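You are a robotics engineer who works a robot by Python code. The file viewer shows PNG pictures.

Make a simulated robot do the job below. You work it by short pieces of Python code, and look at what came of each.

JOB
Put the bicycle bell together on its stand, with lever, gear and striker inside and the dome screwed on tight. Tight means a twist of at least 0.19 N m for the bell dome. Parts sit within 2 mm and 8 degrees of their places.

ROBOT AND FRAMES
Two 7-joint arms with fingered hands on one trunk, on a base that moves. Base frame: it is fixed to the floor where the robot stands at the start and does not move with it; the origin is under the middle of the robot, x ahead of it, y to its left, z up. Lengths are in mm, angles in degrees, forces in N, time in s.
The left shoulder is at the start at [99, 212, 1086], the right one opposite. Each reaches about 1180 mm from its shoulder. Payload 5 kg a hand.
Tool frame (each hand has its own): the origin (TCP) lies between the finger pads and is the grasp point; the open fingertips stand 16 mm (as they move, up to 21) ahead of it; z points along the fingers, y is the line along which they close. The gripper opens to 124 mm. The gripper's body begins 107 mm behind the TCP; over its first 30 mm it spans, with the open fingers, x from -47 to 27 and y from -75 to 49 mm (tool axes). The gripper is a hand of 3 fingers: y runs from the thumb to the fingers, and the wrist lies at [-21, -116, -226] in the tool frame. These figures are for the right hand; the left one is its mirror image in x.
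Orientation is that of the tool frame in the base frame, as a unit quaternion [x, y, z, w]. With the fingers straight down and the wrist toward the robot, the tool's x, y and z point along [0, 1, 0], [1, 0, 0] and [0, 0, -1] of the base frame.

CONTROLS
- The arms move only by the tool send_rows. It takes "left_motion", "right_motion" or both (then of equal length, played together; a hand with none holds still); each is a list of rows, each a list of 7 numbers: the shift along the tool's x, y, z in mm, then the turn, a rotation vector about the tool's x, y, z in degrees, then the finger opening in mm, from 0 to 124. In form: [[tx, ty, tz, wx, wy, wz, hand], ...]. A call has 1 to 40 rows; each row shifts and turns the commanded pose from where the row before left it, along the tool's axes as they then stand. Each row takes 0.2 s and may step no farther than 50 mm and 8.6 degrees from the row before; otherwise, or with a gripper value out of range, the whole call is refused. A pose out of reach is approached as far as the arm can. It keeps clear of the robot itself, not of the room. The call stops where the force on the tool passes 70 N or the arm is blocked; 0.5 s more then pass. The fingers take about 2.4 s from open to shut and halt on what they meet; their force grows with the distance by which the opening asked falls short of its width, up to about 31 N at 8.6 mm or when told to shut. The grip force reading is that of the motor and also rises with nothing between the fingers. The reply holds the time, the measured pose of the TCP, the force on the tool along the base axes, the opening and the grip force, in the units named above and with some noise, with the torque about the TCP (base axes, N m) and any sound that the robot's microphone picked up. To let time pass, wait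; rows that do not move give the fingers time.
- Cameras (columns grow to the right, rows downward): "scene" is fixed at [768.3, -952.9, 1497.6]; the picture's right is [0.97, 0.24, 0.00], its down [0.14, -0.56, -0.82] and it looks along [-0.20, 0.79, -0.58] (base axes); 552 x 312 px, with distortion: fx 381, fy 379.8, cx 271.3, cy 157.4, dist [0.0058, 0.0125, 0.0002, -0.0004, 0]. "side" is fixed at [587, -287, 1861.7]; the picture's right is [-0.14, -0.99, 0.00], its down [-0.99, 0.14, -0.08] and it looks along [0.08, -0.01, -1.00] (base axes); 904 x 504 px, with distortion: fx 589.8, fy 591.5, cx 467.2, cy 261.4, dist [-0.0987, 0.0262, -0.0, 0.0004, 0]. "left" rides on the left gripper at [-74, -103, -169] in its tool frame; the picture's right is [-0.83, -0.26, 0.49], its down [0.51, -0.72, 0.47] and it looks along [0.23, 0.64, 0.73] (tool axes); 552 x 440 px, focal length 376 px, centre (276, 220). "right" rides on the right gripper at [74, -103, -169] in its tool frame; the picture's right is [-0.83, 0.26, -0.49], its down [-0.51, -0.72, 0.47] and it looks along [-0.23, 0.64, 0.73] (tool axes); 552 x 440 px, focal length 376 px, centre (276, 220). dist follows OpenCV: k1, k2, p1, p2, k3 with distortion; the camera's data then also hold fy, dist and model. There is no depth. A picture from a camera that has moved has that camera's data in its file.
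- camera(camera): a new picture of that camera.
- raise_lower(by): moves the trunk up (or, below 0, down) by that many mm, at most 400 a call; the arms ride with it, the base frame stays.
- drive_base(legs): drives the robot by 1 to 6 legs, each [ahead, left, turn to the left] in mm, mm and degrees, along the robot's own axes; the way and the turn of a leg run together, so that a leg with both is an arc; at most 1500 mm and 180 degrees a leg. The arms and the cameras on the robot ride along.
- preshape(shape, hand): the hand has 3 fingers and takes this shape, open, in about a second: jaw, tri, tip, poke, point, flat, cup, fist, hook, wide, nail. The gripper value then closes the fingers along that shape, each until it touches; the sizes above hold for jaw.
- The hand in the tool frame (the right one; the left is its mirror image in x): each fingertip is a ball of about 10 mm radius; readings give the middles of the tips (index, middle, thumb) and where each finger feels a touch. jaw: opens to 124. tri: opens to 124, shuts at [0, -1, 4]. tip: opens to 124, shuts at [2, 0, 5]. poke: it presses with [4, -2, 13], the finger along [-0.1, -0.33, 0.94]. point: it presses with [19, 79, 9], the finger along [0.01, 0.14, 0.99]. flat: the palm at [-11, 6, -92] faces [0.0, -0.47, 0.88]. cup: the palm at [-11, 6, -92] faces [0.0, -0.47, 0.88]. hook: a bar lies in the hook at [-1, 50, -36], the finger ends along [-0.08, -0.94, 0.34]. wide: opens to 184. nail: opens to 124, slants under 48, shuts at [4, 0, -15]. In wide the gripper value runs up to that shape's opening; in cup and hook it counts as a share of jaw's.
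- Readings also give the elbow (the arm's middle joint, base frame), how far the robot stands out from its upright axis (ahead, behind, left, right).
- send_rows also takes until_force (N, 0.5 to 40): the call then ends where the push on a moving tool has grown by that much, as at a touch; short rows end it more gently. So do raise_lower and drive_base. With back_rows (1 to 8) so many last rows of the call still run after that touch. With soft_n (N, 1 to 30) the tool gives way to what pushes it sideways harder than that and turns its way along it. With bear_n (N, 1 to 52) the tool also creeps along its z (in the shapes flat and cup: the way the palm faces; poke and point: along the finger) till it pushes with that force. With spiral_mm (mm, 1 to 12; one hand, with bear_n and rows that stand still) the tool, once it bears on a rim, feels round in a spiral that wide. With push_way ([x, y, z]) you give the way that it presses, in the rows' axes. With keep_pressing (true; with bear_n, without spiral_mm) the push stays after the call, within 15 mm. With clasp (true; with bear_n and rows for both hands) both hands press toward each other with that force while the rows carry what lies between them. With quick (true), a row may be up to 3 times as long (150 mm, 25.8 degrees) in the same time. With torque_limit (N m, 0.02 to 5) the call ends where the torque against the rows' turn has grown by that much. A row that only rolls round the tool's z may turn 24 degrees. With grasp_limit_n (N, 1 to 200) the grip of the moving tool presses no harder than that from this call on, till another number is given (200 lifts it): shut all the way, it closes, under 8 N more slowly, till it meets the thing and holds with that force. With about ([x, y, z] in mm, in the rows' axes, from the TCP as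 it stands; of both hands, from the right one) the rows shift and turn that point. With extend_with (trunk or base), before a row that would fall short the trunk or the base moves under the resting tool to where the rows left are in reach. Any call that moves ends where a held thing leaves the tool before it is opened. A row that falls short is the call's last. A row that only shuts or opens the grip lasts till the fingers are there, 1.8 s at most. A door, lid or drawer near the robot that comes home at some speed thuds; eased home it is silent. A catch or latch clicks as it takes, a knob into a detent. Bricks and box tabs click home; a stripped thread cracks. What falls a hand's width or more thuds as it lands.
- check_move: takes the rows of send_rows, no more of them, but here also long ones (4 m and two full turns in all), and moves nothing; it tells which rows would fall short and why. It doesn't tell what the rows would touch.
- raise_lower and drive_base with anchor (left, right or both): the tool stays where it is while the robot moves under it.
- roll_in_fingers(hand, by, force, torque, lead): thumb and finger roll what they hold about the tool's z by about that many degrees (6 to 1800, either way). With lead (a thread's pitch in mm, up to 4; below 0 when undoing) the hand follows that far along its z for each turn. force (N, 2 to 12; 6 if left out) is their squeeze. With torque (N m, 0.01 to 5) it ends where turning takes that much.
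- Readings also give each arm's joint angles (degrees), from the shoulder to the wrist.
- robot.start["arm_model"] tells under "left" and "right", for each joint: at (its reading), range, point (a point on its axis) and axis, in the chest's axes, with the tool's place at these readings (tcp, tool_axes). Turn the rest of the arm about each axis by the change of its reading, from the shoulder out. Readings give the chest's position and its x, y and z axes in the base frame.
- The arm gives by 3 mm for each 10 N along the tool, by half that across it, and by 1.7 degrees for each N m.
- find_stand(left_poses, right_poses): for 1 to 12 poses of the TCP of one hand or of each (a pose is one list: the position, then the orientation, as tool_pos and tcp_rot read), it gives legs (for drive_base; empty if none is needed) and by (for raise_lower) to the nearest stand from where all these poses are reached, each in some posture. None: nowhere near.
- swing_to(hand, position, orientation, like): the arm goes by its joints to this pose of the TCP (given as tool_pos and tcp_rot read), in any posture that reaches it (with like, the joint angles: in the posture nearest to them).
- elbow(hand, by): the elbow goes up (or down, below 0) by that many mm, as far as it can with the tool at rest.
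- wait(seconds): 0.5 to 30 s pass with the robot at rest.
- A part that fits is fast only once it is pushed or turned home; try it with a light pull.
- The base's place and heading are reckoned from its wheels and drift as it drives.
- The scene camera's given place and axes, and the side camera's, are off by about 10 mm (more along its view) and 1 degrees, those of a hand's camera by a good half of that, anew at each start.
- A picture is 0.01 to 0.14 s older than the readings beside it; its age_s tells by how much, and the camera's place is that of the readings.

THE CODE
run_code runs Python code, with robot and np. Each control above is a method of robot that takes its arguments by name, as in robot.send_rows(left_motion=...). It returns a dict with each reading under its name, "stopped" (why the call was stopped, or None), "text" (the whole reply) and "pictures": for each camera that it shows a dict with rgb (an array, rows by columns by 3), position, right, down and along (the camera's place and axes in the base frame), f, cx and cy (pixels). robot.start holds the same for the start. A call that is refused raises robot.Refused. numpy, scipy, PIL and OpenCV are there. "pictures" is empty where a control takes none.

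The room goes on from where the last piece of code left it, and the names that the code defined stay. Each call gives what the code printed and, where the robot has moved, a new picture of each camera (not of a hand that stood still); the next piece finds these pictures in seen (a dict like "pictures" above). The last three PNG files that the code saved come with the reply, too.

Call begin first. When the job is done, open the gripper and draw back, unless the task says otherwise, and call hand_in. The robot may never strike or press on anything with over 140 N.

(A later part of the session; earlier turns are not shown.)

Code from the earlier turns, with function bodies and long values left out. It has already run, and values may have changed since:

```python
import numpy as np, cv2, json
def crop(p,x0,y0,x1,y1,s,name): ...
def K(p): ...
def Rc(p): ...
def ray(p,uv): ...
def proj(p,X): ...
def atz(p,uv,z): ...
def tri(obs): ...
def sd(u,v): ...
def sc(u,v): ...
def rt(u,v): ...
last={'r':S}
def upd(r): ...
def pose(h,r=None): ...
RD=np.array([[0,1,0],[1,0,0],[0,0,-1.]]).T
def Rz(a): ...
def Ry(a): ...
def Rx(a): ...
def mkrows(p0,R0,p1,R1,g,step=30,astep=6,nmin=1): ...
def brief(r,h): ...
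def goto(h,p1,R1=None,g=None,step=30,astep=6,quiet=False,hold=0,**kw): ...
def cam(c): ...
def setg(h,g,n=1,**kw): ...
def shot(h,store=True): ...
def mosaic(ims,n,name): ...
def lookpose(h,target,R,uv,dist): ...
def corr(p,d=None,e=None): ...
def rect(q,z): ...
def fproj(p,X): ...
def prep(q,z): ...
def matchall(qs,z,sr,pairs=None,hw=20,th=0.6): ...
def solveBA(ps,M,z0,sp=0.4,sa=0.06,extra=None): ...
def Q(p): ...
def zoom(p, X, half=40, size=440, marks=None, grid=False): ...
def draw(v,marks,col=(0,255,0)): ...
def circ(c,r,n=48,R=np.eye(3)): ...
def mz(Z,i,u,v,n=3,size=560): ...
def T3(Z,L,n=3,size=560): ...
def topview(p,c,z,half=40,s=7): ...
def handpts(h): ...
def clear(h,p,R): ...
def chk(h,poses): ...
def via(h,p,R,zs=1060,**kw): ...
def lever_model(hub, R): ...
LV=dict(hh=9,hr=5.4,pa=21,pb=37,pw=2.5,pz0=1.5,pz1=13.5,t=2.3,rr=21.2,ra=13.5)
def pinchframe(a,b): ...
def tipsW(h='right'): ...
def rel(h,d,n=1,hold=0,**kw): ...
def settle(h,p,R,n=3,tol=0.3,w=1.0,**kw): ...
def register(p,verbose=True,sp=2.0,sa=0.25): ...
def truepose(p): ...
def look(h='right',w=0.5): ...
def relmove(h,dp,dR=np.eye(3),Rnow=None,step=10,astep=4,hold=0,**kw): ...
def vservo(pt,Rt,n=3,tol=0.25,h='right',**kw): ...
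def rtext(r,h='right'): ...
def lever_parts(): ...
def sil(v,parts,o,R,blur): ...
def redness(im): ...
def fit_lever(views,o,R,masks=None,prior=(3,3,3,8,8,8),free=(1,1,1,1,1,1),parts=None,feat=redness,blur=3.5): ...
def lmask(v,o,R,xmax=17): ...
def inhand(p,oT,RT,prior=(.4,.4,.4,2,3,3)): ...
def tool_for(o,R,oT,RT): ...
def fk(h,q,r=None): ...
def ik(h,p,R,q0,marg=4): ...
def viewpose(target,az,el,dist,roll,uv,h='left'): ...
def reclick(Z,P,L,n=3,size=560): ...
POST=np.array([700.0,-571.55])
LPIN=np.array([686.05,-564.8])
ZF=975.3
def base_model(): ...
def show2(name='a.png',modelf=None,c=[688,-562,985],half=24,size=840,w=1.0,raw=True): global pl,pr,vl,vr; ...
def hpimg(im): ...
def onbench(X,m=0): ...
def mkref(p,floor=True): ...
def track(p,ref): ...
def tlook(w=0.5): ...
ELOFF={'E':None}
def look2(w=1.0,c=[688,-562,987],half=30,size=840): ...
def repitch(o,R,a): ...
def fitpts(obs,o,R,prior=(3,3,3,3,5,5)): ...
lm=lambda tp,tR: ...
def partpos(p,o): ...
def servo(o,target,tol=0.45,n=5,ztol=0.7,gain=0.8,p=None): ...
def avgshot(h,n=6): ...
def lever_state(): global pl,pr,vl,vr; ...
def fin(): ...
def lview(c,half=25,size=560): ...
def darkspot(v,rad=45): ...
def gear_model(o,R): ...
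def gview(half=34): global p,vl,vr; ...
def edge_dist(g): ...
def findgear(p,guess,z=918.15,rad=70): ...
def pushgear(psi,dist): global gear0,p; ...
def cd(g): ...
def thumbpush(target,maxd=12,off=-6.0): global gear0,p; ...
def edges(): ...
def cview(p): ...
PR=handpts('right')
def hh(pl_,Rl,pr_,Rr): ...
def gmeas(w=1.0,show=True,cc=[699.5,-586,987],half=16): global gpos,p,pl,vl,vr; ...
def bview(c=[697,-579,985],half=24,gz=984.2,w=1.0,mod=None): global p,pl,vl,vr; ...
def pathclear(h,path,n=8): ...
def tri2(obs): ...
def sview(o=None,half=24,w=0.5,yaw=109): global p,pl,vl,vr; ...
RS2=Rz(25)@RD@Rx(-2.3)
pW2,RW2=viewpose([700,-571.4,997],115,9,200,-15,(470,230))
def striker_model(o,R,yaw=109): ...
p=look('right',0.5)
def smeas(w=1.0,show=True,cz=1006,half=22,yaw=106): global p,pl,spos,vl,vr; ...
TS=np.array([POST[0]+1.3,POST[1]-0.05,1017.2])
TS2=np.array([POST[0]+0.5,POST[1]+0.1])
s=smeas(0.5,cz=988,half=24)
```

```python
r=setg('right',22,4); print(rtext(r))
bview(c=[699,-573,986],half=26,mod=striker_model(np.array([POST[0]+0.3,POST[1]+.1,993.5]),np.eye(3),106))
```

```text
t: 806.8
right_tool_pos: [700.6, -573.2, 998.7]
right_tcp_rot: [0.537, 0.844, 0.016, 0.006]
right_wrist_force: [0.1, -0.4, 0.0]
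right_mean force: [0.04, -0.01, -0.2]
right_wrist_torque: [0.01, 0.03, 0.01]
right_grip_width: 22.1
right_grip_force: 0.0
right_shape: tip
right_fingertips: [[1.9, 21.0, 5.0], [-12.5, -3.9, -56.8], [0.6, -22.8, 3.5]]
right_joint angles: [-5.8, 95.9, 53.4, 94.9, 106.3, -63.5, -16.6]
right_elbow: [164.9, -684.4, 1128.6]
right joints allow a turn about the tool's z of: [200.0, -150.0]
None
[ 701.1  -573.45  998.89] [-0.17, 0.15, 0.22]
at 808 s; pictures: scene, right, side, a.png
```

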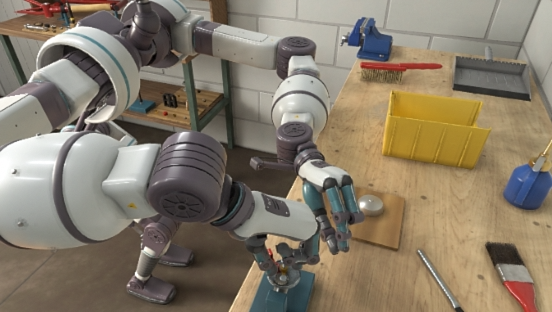

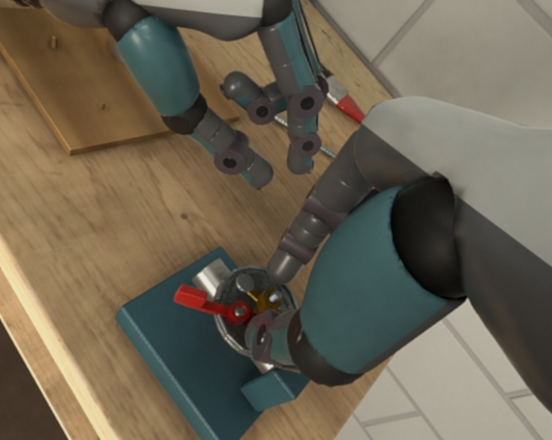

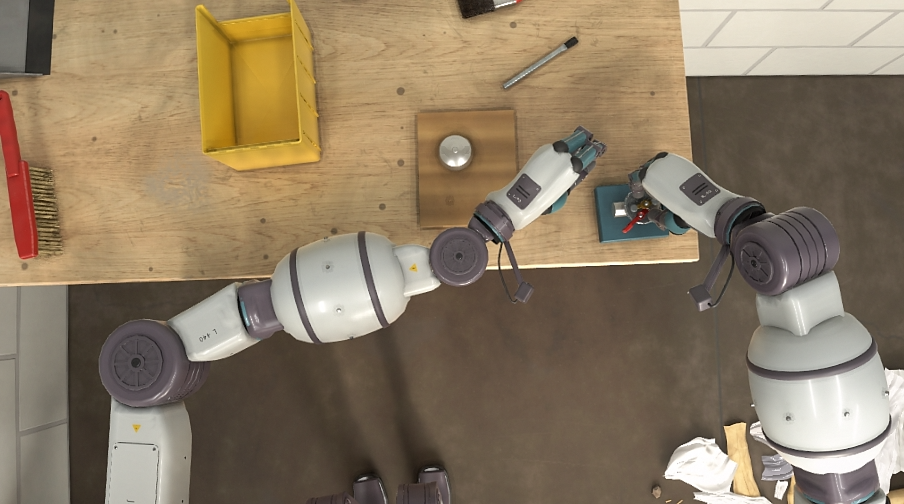

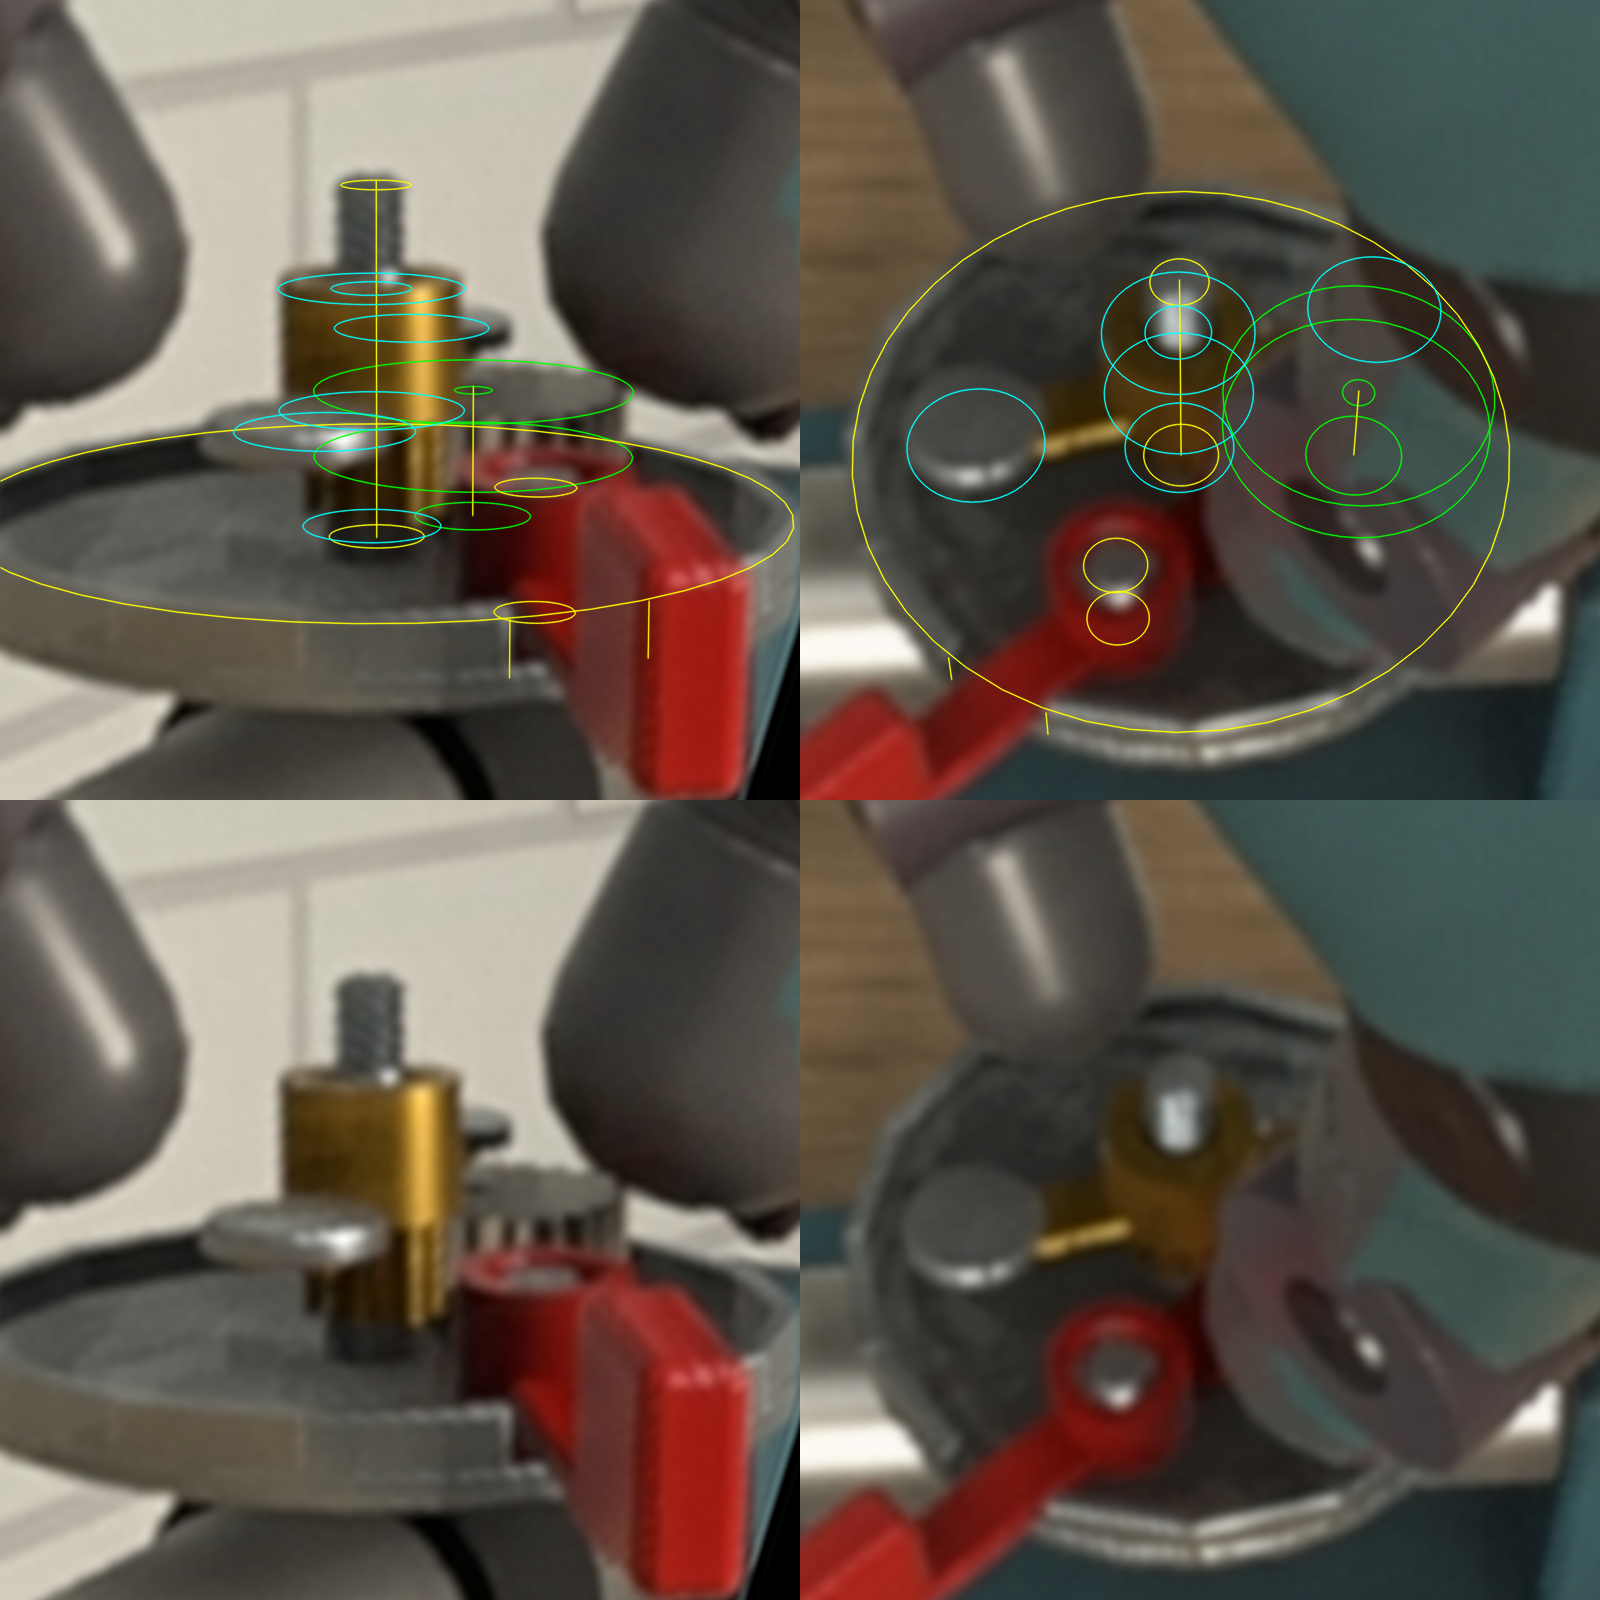

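```python
r=relmove('right',[0,0,14],Rnow=p['T'][1],step=3); print(r['stopped'])
r=goto('right',[712,-600,1050],RS2,step=10)
p=look('right',1.0);pl=shot('left',False);pl['E']=ELOFF['E']
c=[693,-565,984]
vr=zoom(p,c,46,850);vl=zoom(pl,c,38,850)
mosaic([vl['rgb'],vr['rgb']],2,'a.png')
```

```text
None
right t 811.0 pos [ 711.1 -598.1 1052. ] z [ 0.04  0.02 -1.  ] yaw 24.9 F [-0.1, 0.3, 0.0] T [0.01, 0.01, 0.01] w 22.1 gf 0.1 stop None
at 813 s; pictures: scene, right, side, a.png
```

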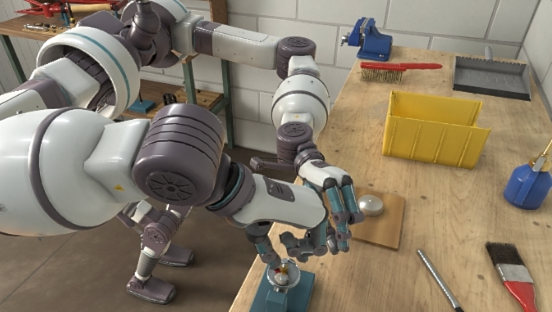

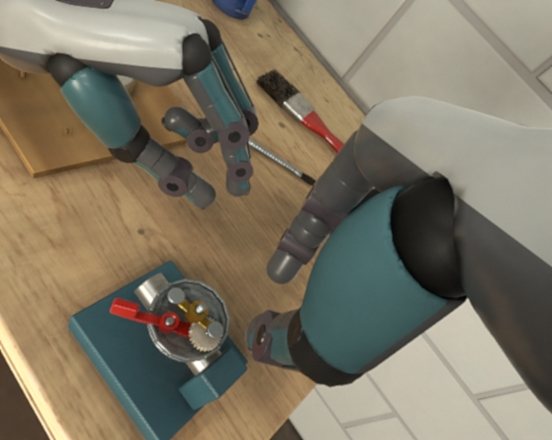

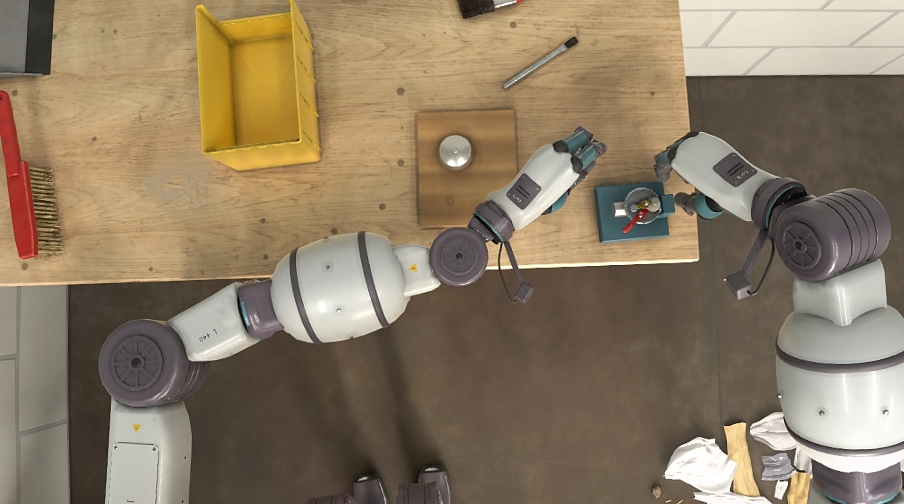

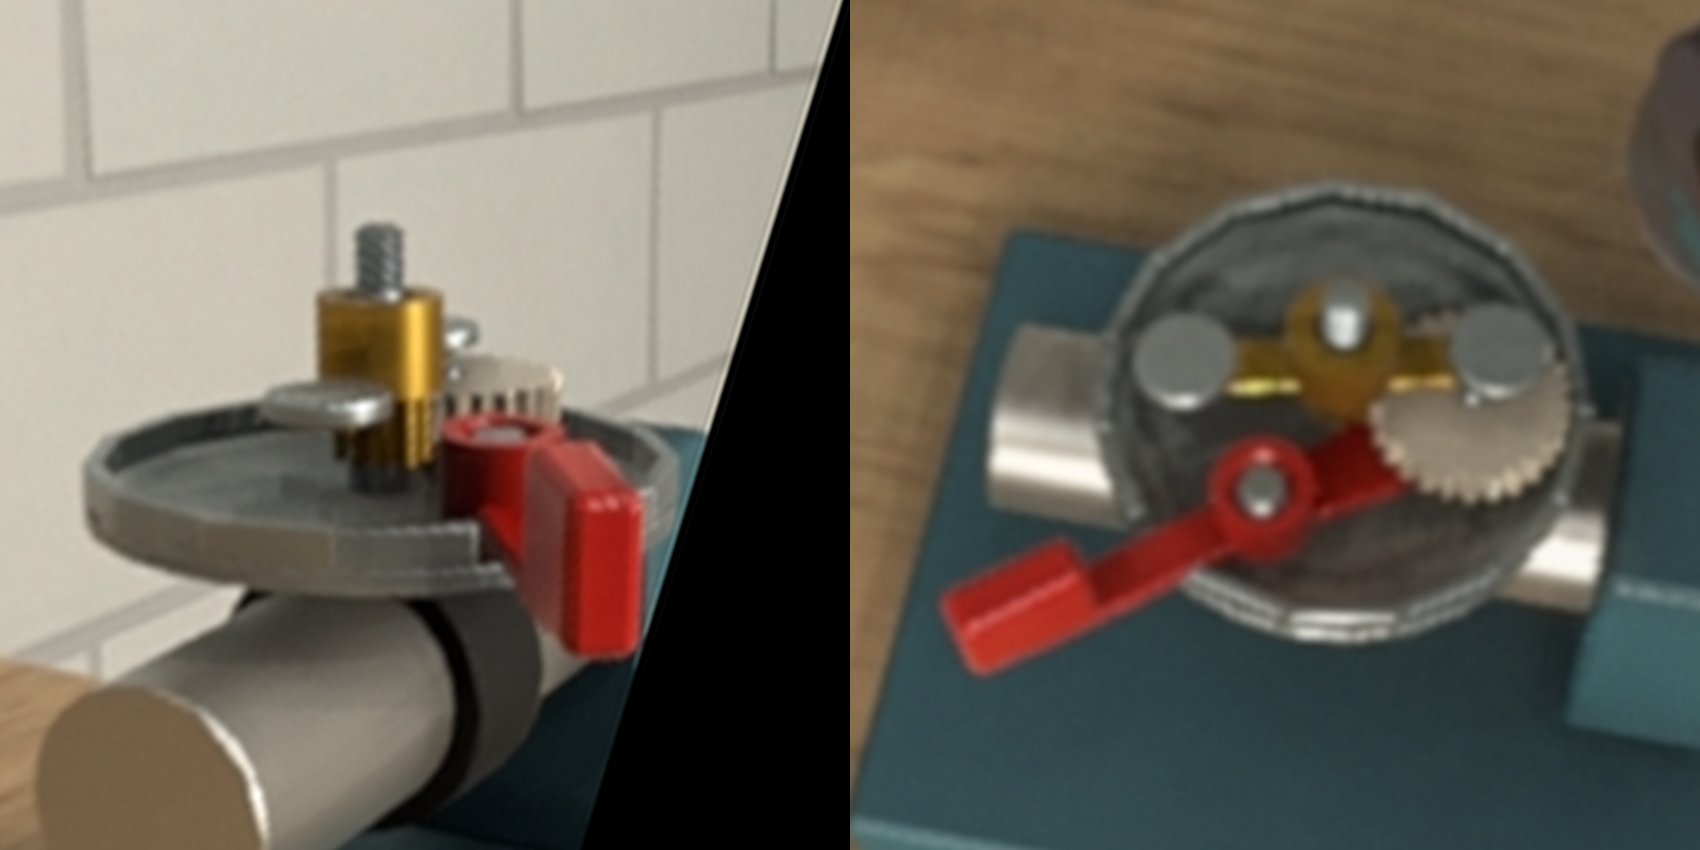

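```python
print(LV)
ims=[]
for yaw,z in((123,988.),(123,978.0)):
    v=topview(p,[688,-562],z,42,10)
    draw(v,lever_model([*LPIN,ZF],Rz(yaw)));draw(v,base_model(),(255,255,0));ims.append(v['rgb'])
mosaic(ims,2,'a.png')
vl=zoom(pl,[675,-550,982],24,800);draw(vl,lever_model([*LPIN,ZF],Rz(123)));vr=zoom(p,[678,-555,982],28,800);draw(vr,lever_model([*LPIN,ZF],Rz(123)))
mosaic([vl['rgb'],vr['rgb']],2,'b.png')
```

```text
{'hh': 8.7, 'hr': 5.25, 'pa': 21, 'pb': 35, 'pw': 2.5, 'pz0': 1.5, 'pz1': 13, 't': 2.3, 'rr': 21.8, 'ra': 13.5}
at 813 s; pictures: a.png, b.png
```

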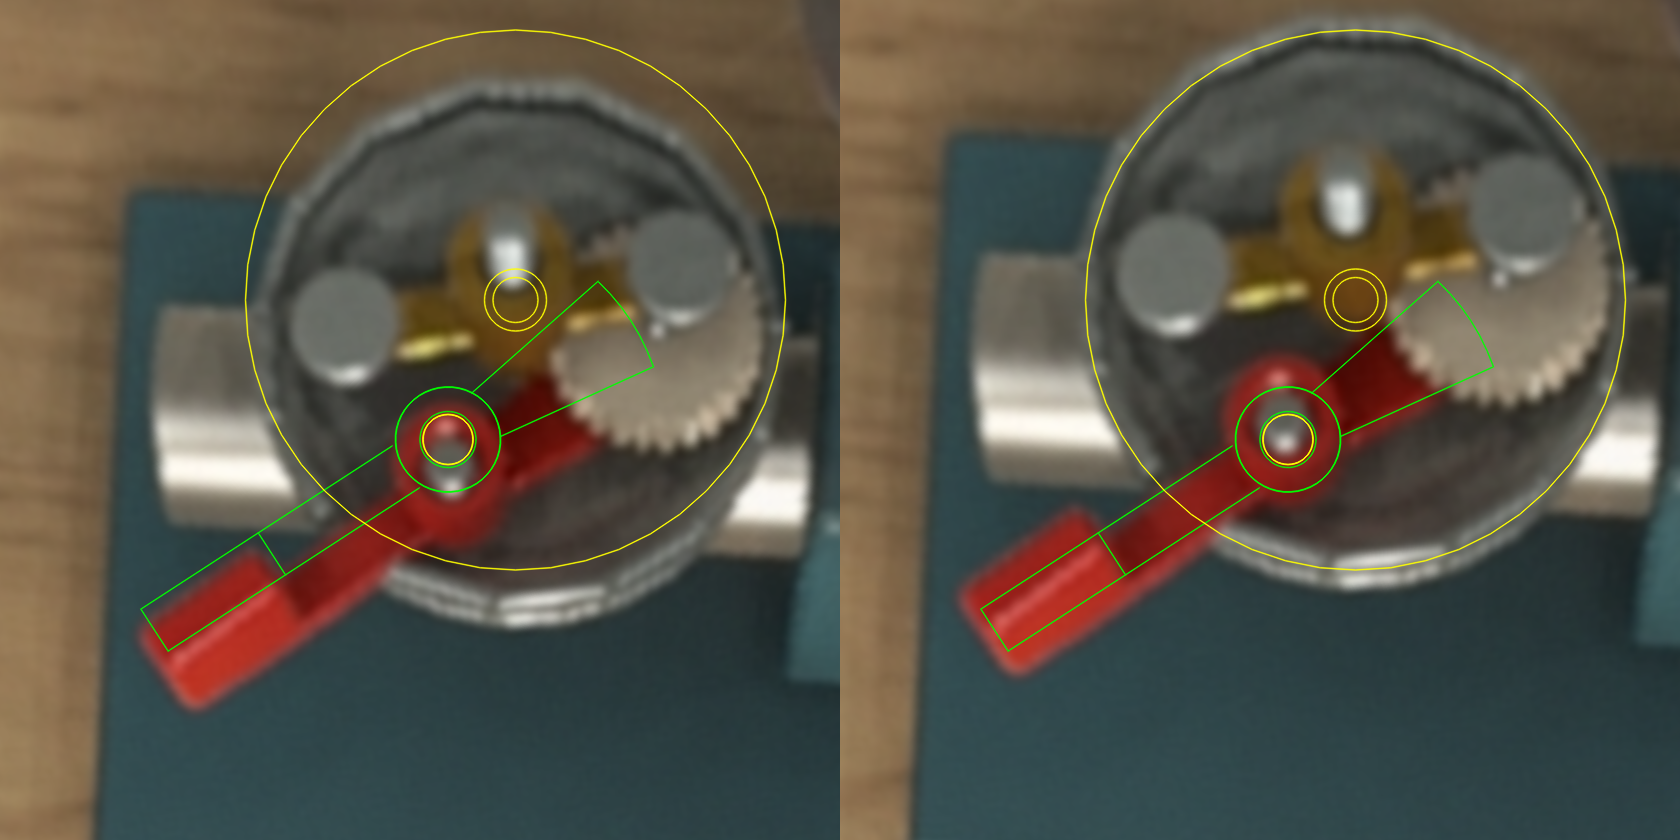

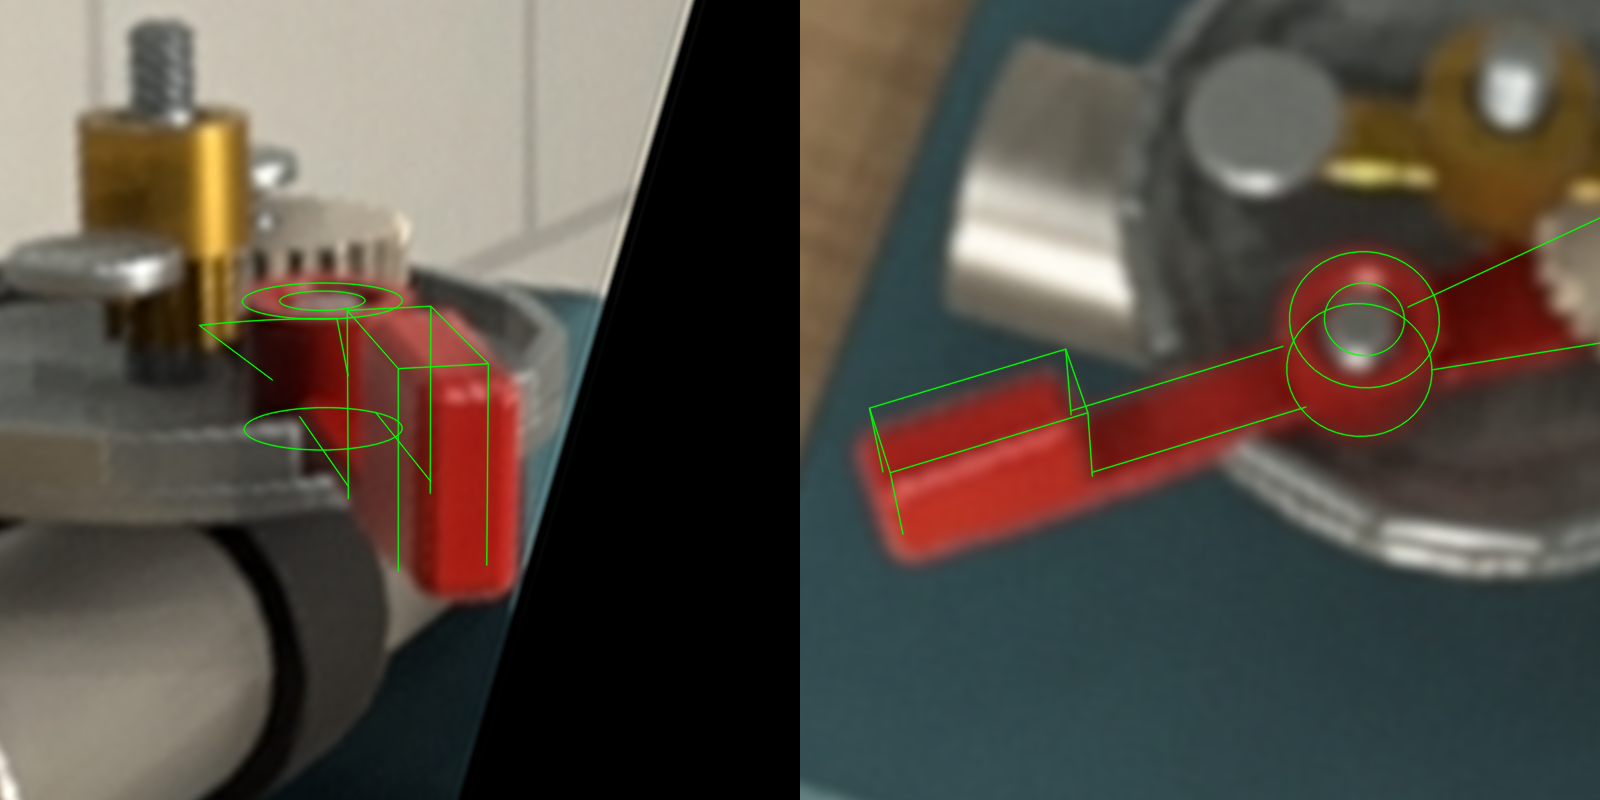

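```python
D0=np.array([837.9,-303.3,908.9]);RDp=Rz(35)@RD
# hand spheres for a wide three-finger grip
PR0=PR.copy()
PRw=np.vstack([PR0,[[10,48,4,11],[-22,46,4,11],[0,-48,3,12],[5,62,-25,14],[-22,60,-25,14],[0,-62,-25,16],[0,68,-55,16],[-20,66,-55,16],[0,-66,-55,20]]]);PR=PRw
res=[]
for az in (115,125,135,145):
  for el in (8,12):
   for dist in (220,240,260,280):
    for roll in range(-15,61,15):
      for uv in [(450,230),(480,330),(440,110)]:
        pq,Rq=viewpose(D0+[0,0,12],az,el,dist,roll,uv)
        c=clear('left',pq,Rq)[0];d=min(hh(pq,Rq,np.array([838,-303,z]),RDp) for z in(926,960,1000))
        if c>25 and d>35: res.append((dist,az,el,roll,uv,c,round(d),pq.round(),Rq[:,2].round(2)))
res.sort(key=lambda t:t[0])
for t in res[:30]:print(t)
```

```text
(220, 145, 8, 30, (440, 110), 28.2, 42, array([ 863., -179.,  960.]), array([ 0.81,  0.03, -0.59]))
(220, 145, 12, 30, (440, 110), 28.3, 35, array([ 865., -180.,  963.]), array([ 0.77,  0.06, -0.63]))
(240, 145, 8, 15, (450, 230), 32.9, 39, array([ 843., -201.,  972.]), array([ 0.8 , -0.29, -0.53]))
(240, 145, 8, 30, (440, 110), 25.5, 59, array([ 846., -167.,  962.]), array([ 0.81,  0.03, -0.59]))
(240, 145, 8, 45, (440, 110), 31.7, 39, array([ 843., -179.,  991.]), array([ 0.89,  0.11, -0.44]))
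(240, 145, 12, 0, (480, 330), 26.3, 37, array([ 844., -207.,  994.]), array([ 0.76, -0.47, -0.44]))
(240, 145, 12, 15, (450, 230), 42.8, 35, array([ 846., -203.,  975.]), array([ 0.76, -0.26, -0.59]))
(240, 145, 12, 30, (440, 110), 26.3, 53, array([ 849., -169.,  967.]), array([ 0.77,  0.06, -0.63]))
(260, 135, 8, 15, (450, 230), 25.2, 47, array([ 847., -189.,  974.]), array([ 0.73, -0.42, -0.53]))
(260, 135, 8, 15, (480, 330), 30.7, 40, array([ 832., -207., 1012.]), array([ 0.74, -0.58, -0.36]))
(260, 135, 8, 30, (450, 230), 32.9, 40, array([ 839., -201.,  995.]), array([ 0.81, -0.36, -0.46]))
(260, 135, 8, 60, (440, 110), 28.9, 42, array([ 839., -184., 1019.]), array([ 0.96, -0.01, -0.28]))
(260, 135, 12, 0, (480, 330), 29.1, 45, array([ 847., -196.,  998.]), array([ 0.67, -0.6 , -0.44]))
(260, 135, 12, 15, (450, 230), 25.5, 43, array([ 850., -192.,  980.]), array([ 0.71, -0.39, -0.59]))
(260, 145, 8, 15, (450, 230), 35.7, 57, array([ 827., -189.,  974.]), array([ 0.8 , -0.29, -0.53]))
(260, 145, 8, 15, (480, 330), 30.7, 41, array([ 815., -210., 1012.]), array([ 0.82, -0.44, -0.36]))
(260, 145, 8, 30, (450, 230), 34.8, 43, array([ 821., -202.,  995.]), array([ 0.86, -0.21, -0.46]))
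(260, 145, 8, 45, (440, 110), 32.6, 55, array([ 827., -168.,  994.]), array([ 0.89,  0.11, -0.44]))
(260, 145, 8, 60, (440, 110), 32.8, 38, array([ 819., -186., 1019.]), array([ 0.95,  0.16, -0.28]))
(260, 145, 12, 0, (480, 330), 30.5, 54, array([ 828., -196.,  998.]), array([ 0.76, -0.47, -0.44]))
(260, 145, 12, 15, (450, 230), 47.0, 53, array([ 830., -192.,  980.]), array([ 0.76, -0.26, -0.59]))
(260, 145, 12, 15, (480, 330), 52.5, 35, array([ 821., -213., 1017.]), array([ 0.8 , -0.42, -0.42]))
(260, 145, 12, 30, (450, 230), 53.2, 37, array([ 826., -205., 1000.]), array([ 0.83, -0.19, -0.52]))
(260, 145, 12, 45, (440, 110), 32.3, 48, array([ 831., -171., 1000.]), array([ 0.86,  0.13, -0.49]))
(280, 125, 8, 30, (480, 330), 29.0, 41, array([ 820., -206., 1028.]), array([ 0.67, -0.67, -0.32]))
(280, 125, 8, 45, (480, 330), 35.6, 36, array([ 799., -222., 1036.]), array([ 0.71, -0.65, -0.27]))
(280, 135, 8, 15, (450, 230), 27.3, 66, array([ 833., -175.,  977.]), array([ 0.73, -0.42, -0.53]))
(280, 135, 8, 15, (480, 330), 33.5, 56, array([ 818., -193., 1015.]), array([ 0.74, -0.58, -0.36]))
(280, 135, 8, 30, (450, 230), 34.5, 58, array([ 825., -187.,  998.]), array([ 0.81, -0.36, -0.46]))
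(280, 135, 8, 30, (480, 330), 36.3, 43, array([ 803., -211., 1028.]), array([ 0.78, -0.54, -0.32]))
at 813 s; pictures: none, as the robot has not moved
```

```python
pD,RDl=viewpose(D0+[0,0,12],145,12,260,15,(450,230))
path=[(pW2+[10,50,30],RW2),(np.array([790,-250,1030.]),RDl),(pD,RDl)]
pc=pathclear('left',path);print(chk('left',path),pc)
if min(pc)[0]>25:
    for pp,RR in path:
        r=goto('left',pp,RR,step=25)
        if r['stopped']:break
    r=goto('right',[735,-560,1060],RS2,step=20)
    r=goto('right',[835,-345,1040],RDp,step=25)
    r=upd(robot.preshape(shape='tri',hand='right'));print(rtext(r))
    r=setg('right',70,5,grasp_limit_n=5);print(rtext(r))
    pl=look('left',1.0);print(pl['E']);ELOFF['E']=pl['E']
    p=look('right',0.5);print(p['T'][0])
    vl=zoom(pl,D0+[0,0,12],36,850);vr=zoom(p,D0+[0,0,12],40,850)
    mosaic([vl['rgb'],vr['rgb']],2,'a.png')
```

```text
every row is in reach
left fingertips at the last pose, as now bent (base frame): [[839.0, -202.0, 987.0], [791.0, -164.0, 1014.0], [827.0, -184.0, 965.0]] [(50.5, 6, 3), (72.2, 3, 5), (47.0, 0, 5)]
left t 813.7 pos [ 794.7 -454.8 1026.2] z [ 0.36 -0.72 -0.59] yaw -37.1 F [0.5, 0.3, -0.3] T [-0.05, 0.01, -0.03] w 8.7 gf 0.1 stop None
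left t 816.0 pos [ 787.5 -250.6 1032.7] z [ 0.77 -0.26 -0.59] yaw -50.5 F [0.1, 0.5, 1.3] T [-0.03, 0.02, -0.03] w 8.7 gf 0.0 stop None
left t 817.3 pos [ 832.3 -190.2  977.9] z [ 0.76 -0.27 -0.59] yaw -51.0 F [0.5, 0.3, -0.5] T [0.03, -0.01, 0.0] w 8.7 gf 0.1 stop None
right t 818.5 pos [ 736.9 -559.6 1058.7] z [ 0.04  0.01 -1.  ] yaw 25.0 F [-0.1, -0.2, -0.1] T [0.02, 0.04, 0.01] w 22.1 gf 0.1 stop None
right t 820.9 pos [ 836.  -345.6 1038.9] z [ 0. -0. -1.] yaw 34.7 F [0.5, -0.4, -0.3] T [-0.02, -0.04, 0.01] w 22.1 gf 0.0 stop None
t: 821.8
right_tool_pos: [835.9, -345.6, 1038.9]
right_tcp_rot: [0.463, 0.886, 0.001, 0.002]
right_wrist_force: [-0.1, -0.2, 0.1]
right_wrist_torque: [-0.02, -0.02, -0.01]
right_grip_width: 114.1
right_grip_force: 0.0
right_shape: tri
right_fingertips: [[11.7, 70.7, 3.5], [-12.8, 63.0, 5.3], [0.2, -70.7, 2.6]]
right_joint angles: [-16.9, 123.5, 57.5, 88.4, 115.8, -53.5, -10.6]
right_elbow: [338.1, -593.8, 1250.4]
None
t: 824.1
right_tool_pos: [835.9, -345.7, 1038.9]
right_tcp_rot: [0.464, 0.886, 0.001, 0.002]
right_wrist_force: [0.7, 0.1, 0.4]
right_mean force: [-0.23, -0.05, -0.07]
right_wrist_torque: [0.04, -0.01, -0.03]
right_grip_width: 70.4
right_grip_force: 0.1
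right_shape: tri
right_fingertips: [[11.9, 43.9, 5.3], [-13.2, 45.4, 4.3], [0.5, -45.7, 3.8]]
right_joint angles: [-16.9, 123.5, 57.5, 88.4, 115.8, -53.5, -10.6]
right_elbow: [338.1, -593.8, 1250.4]
right joints allow a turn about the tool's z of: [140.0, -100.0]
None
[-0.03 -0.67  0.91 -0.03 -0.06 -0.11]
[ 835.97 -345.48 1039.72]
at 826 s; pictures: scene, right, left, side, a.png
```

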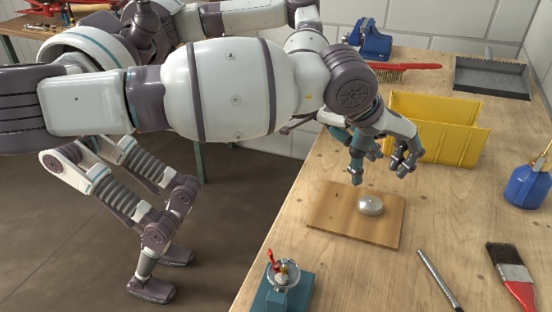

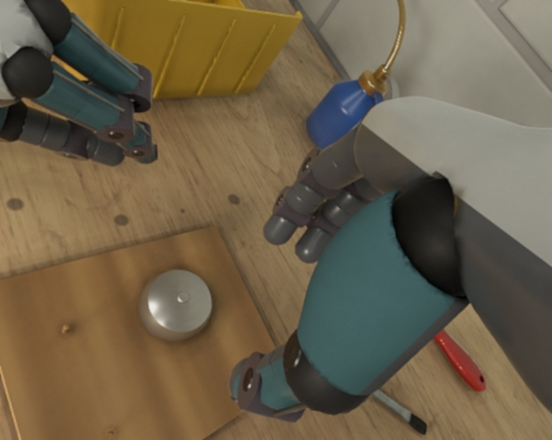

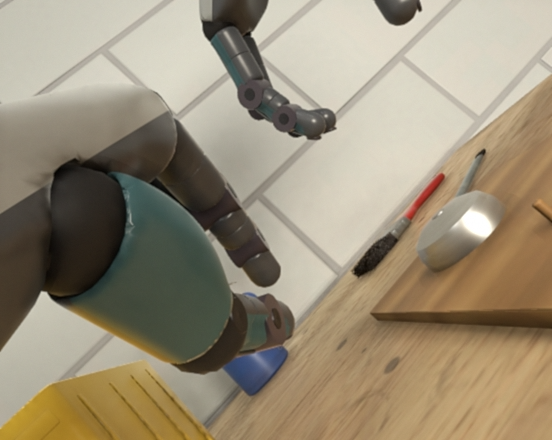

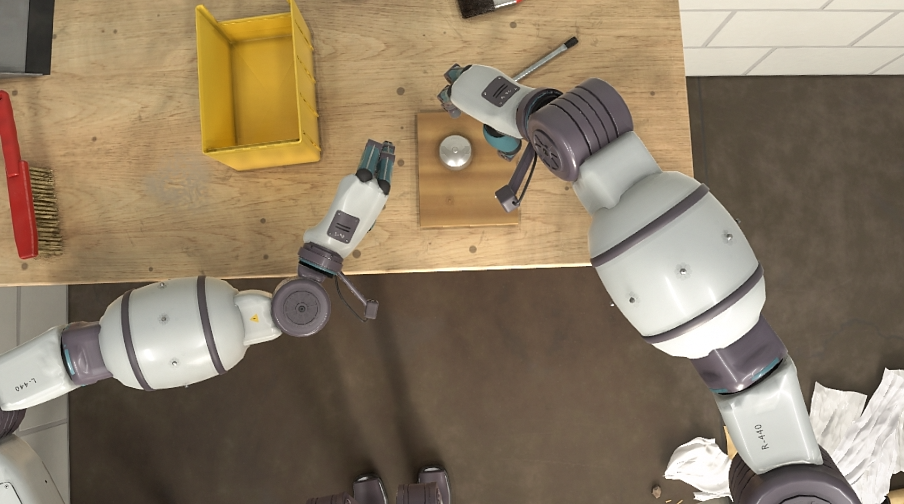

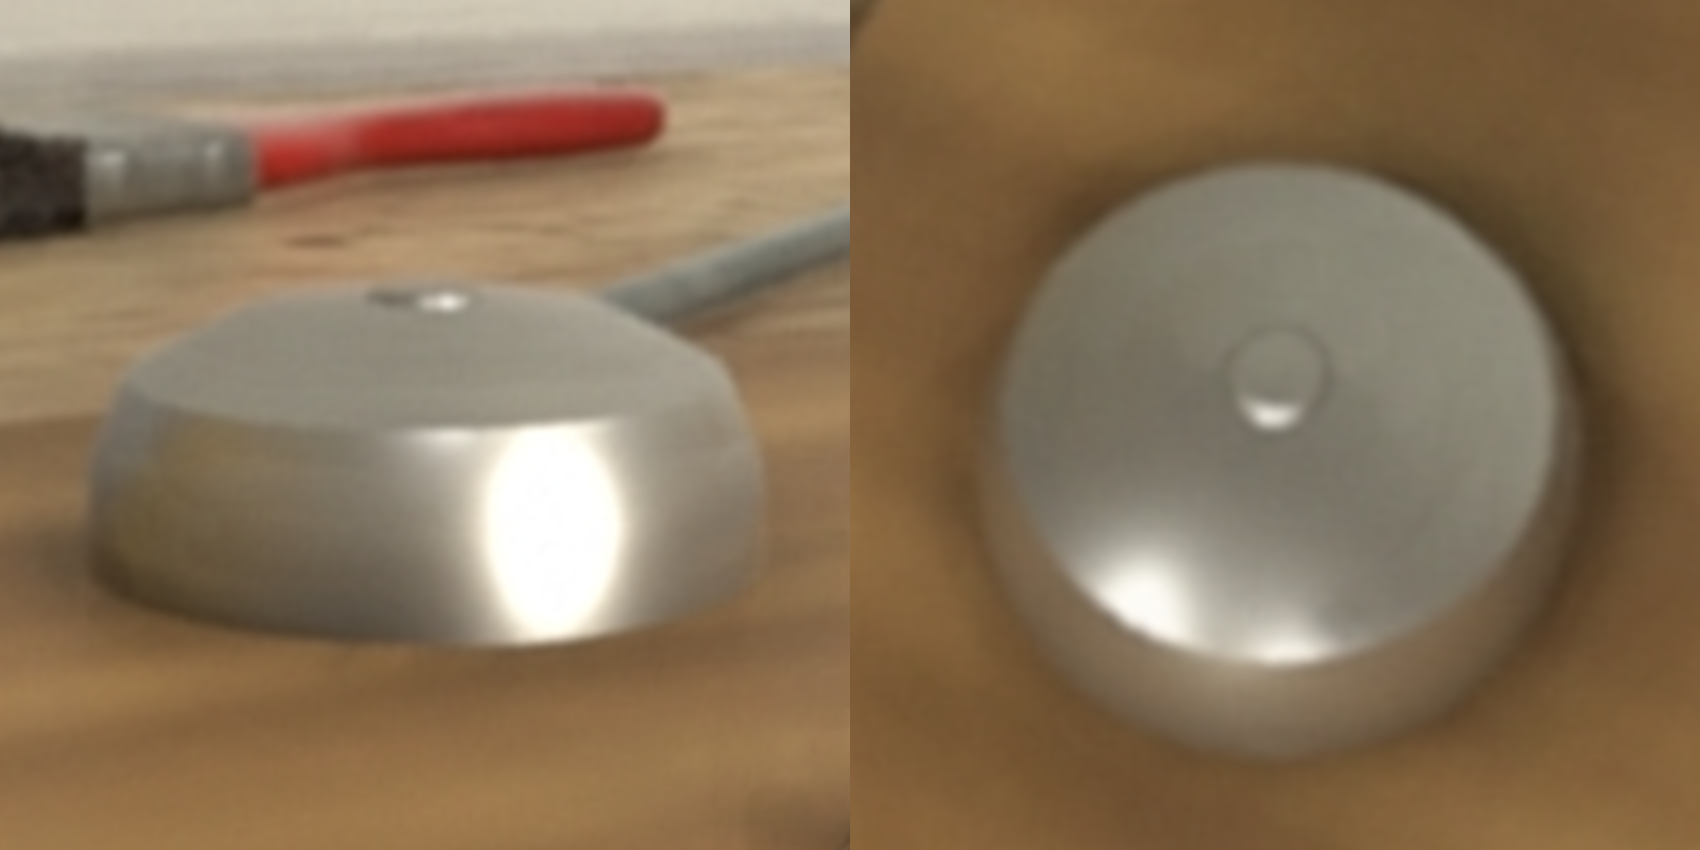

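```python
DP=[(0,28.55),(7.2,28.55),(16.1,25.8),(22.4,4.7),(24,4.2)]
def dome_model(o,R=np.eye(3)):
    return [circ(np.array(o)+R@[0,0,h],r,R=R) for h,r in DP]
print(tri2([(vl,(424,290)),(vr,(428,370))]))
D0=np.array([838.1,-303.8,908.9])
for v in(vl,vr):
    v['rgb']=v['raw'].copy();draw(v,dome_model(D0))
mosaic([vl['rgb'],vr['rgb']],2,'b.png')
r=goto('right',[836.5,-305,975],RDp,step=15)
p=look('right',1.0);pl=shot('left',False);pl['E']=ELOFF['E'];print(p['T'][0],p['tips'])
vl=zoom(pl,D0+[0,0,35],65,850);vr=zoom(p,D0+[0,0,12],45,850)
for v in(vl,vr):draw(v,dome_model(D0))
mosaic([vl['rgb'],vr['rgb']],2,'a.png')
```

```text
(array([ 838.12, -303.51,  932.34]), [0.09, 0.09])
right t 827.2 pos [ 836.4 -304.8  977.2] z [ 0.    0.01 -1.  ] yaw 35.2 F [0.5, 0.6, -0.5] T [0.03, 0.01, 0.01] w 70.4 gf 0.0 stop None
[ 836.38 -305.12  978.09] [[11.9, 43.9, 5.3], [-13.2, 45.4, 4.3], [0.5, -45.7, 3.8]]
at 829 s; pictures: scene, right, side, b.png, a.png
```

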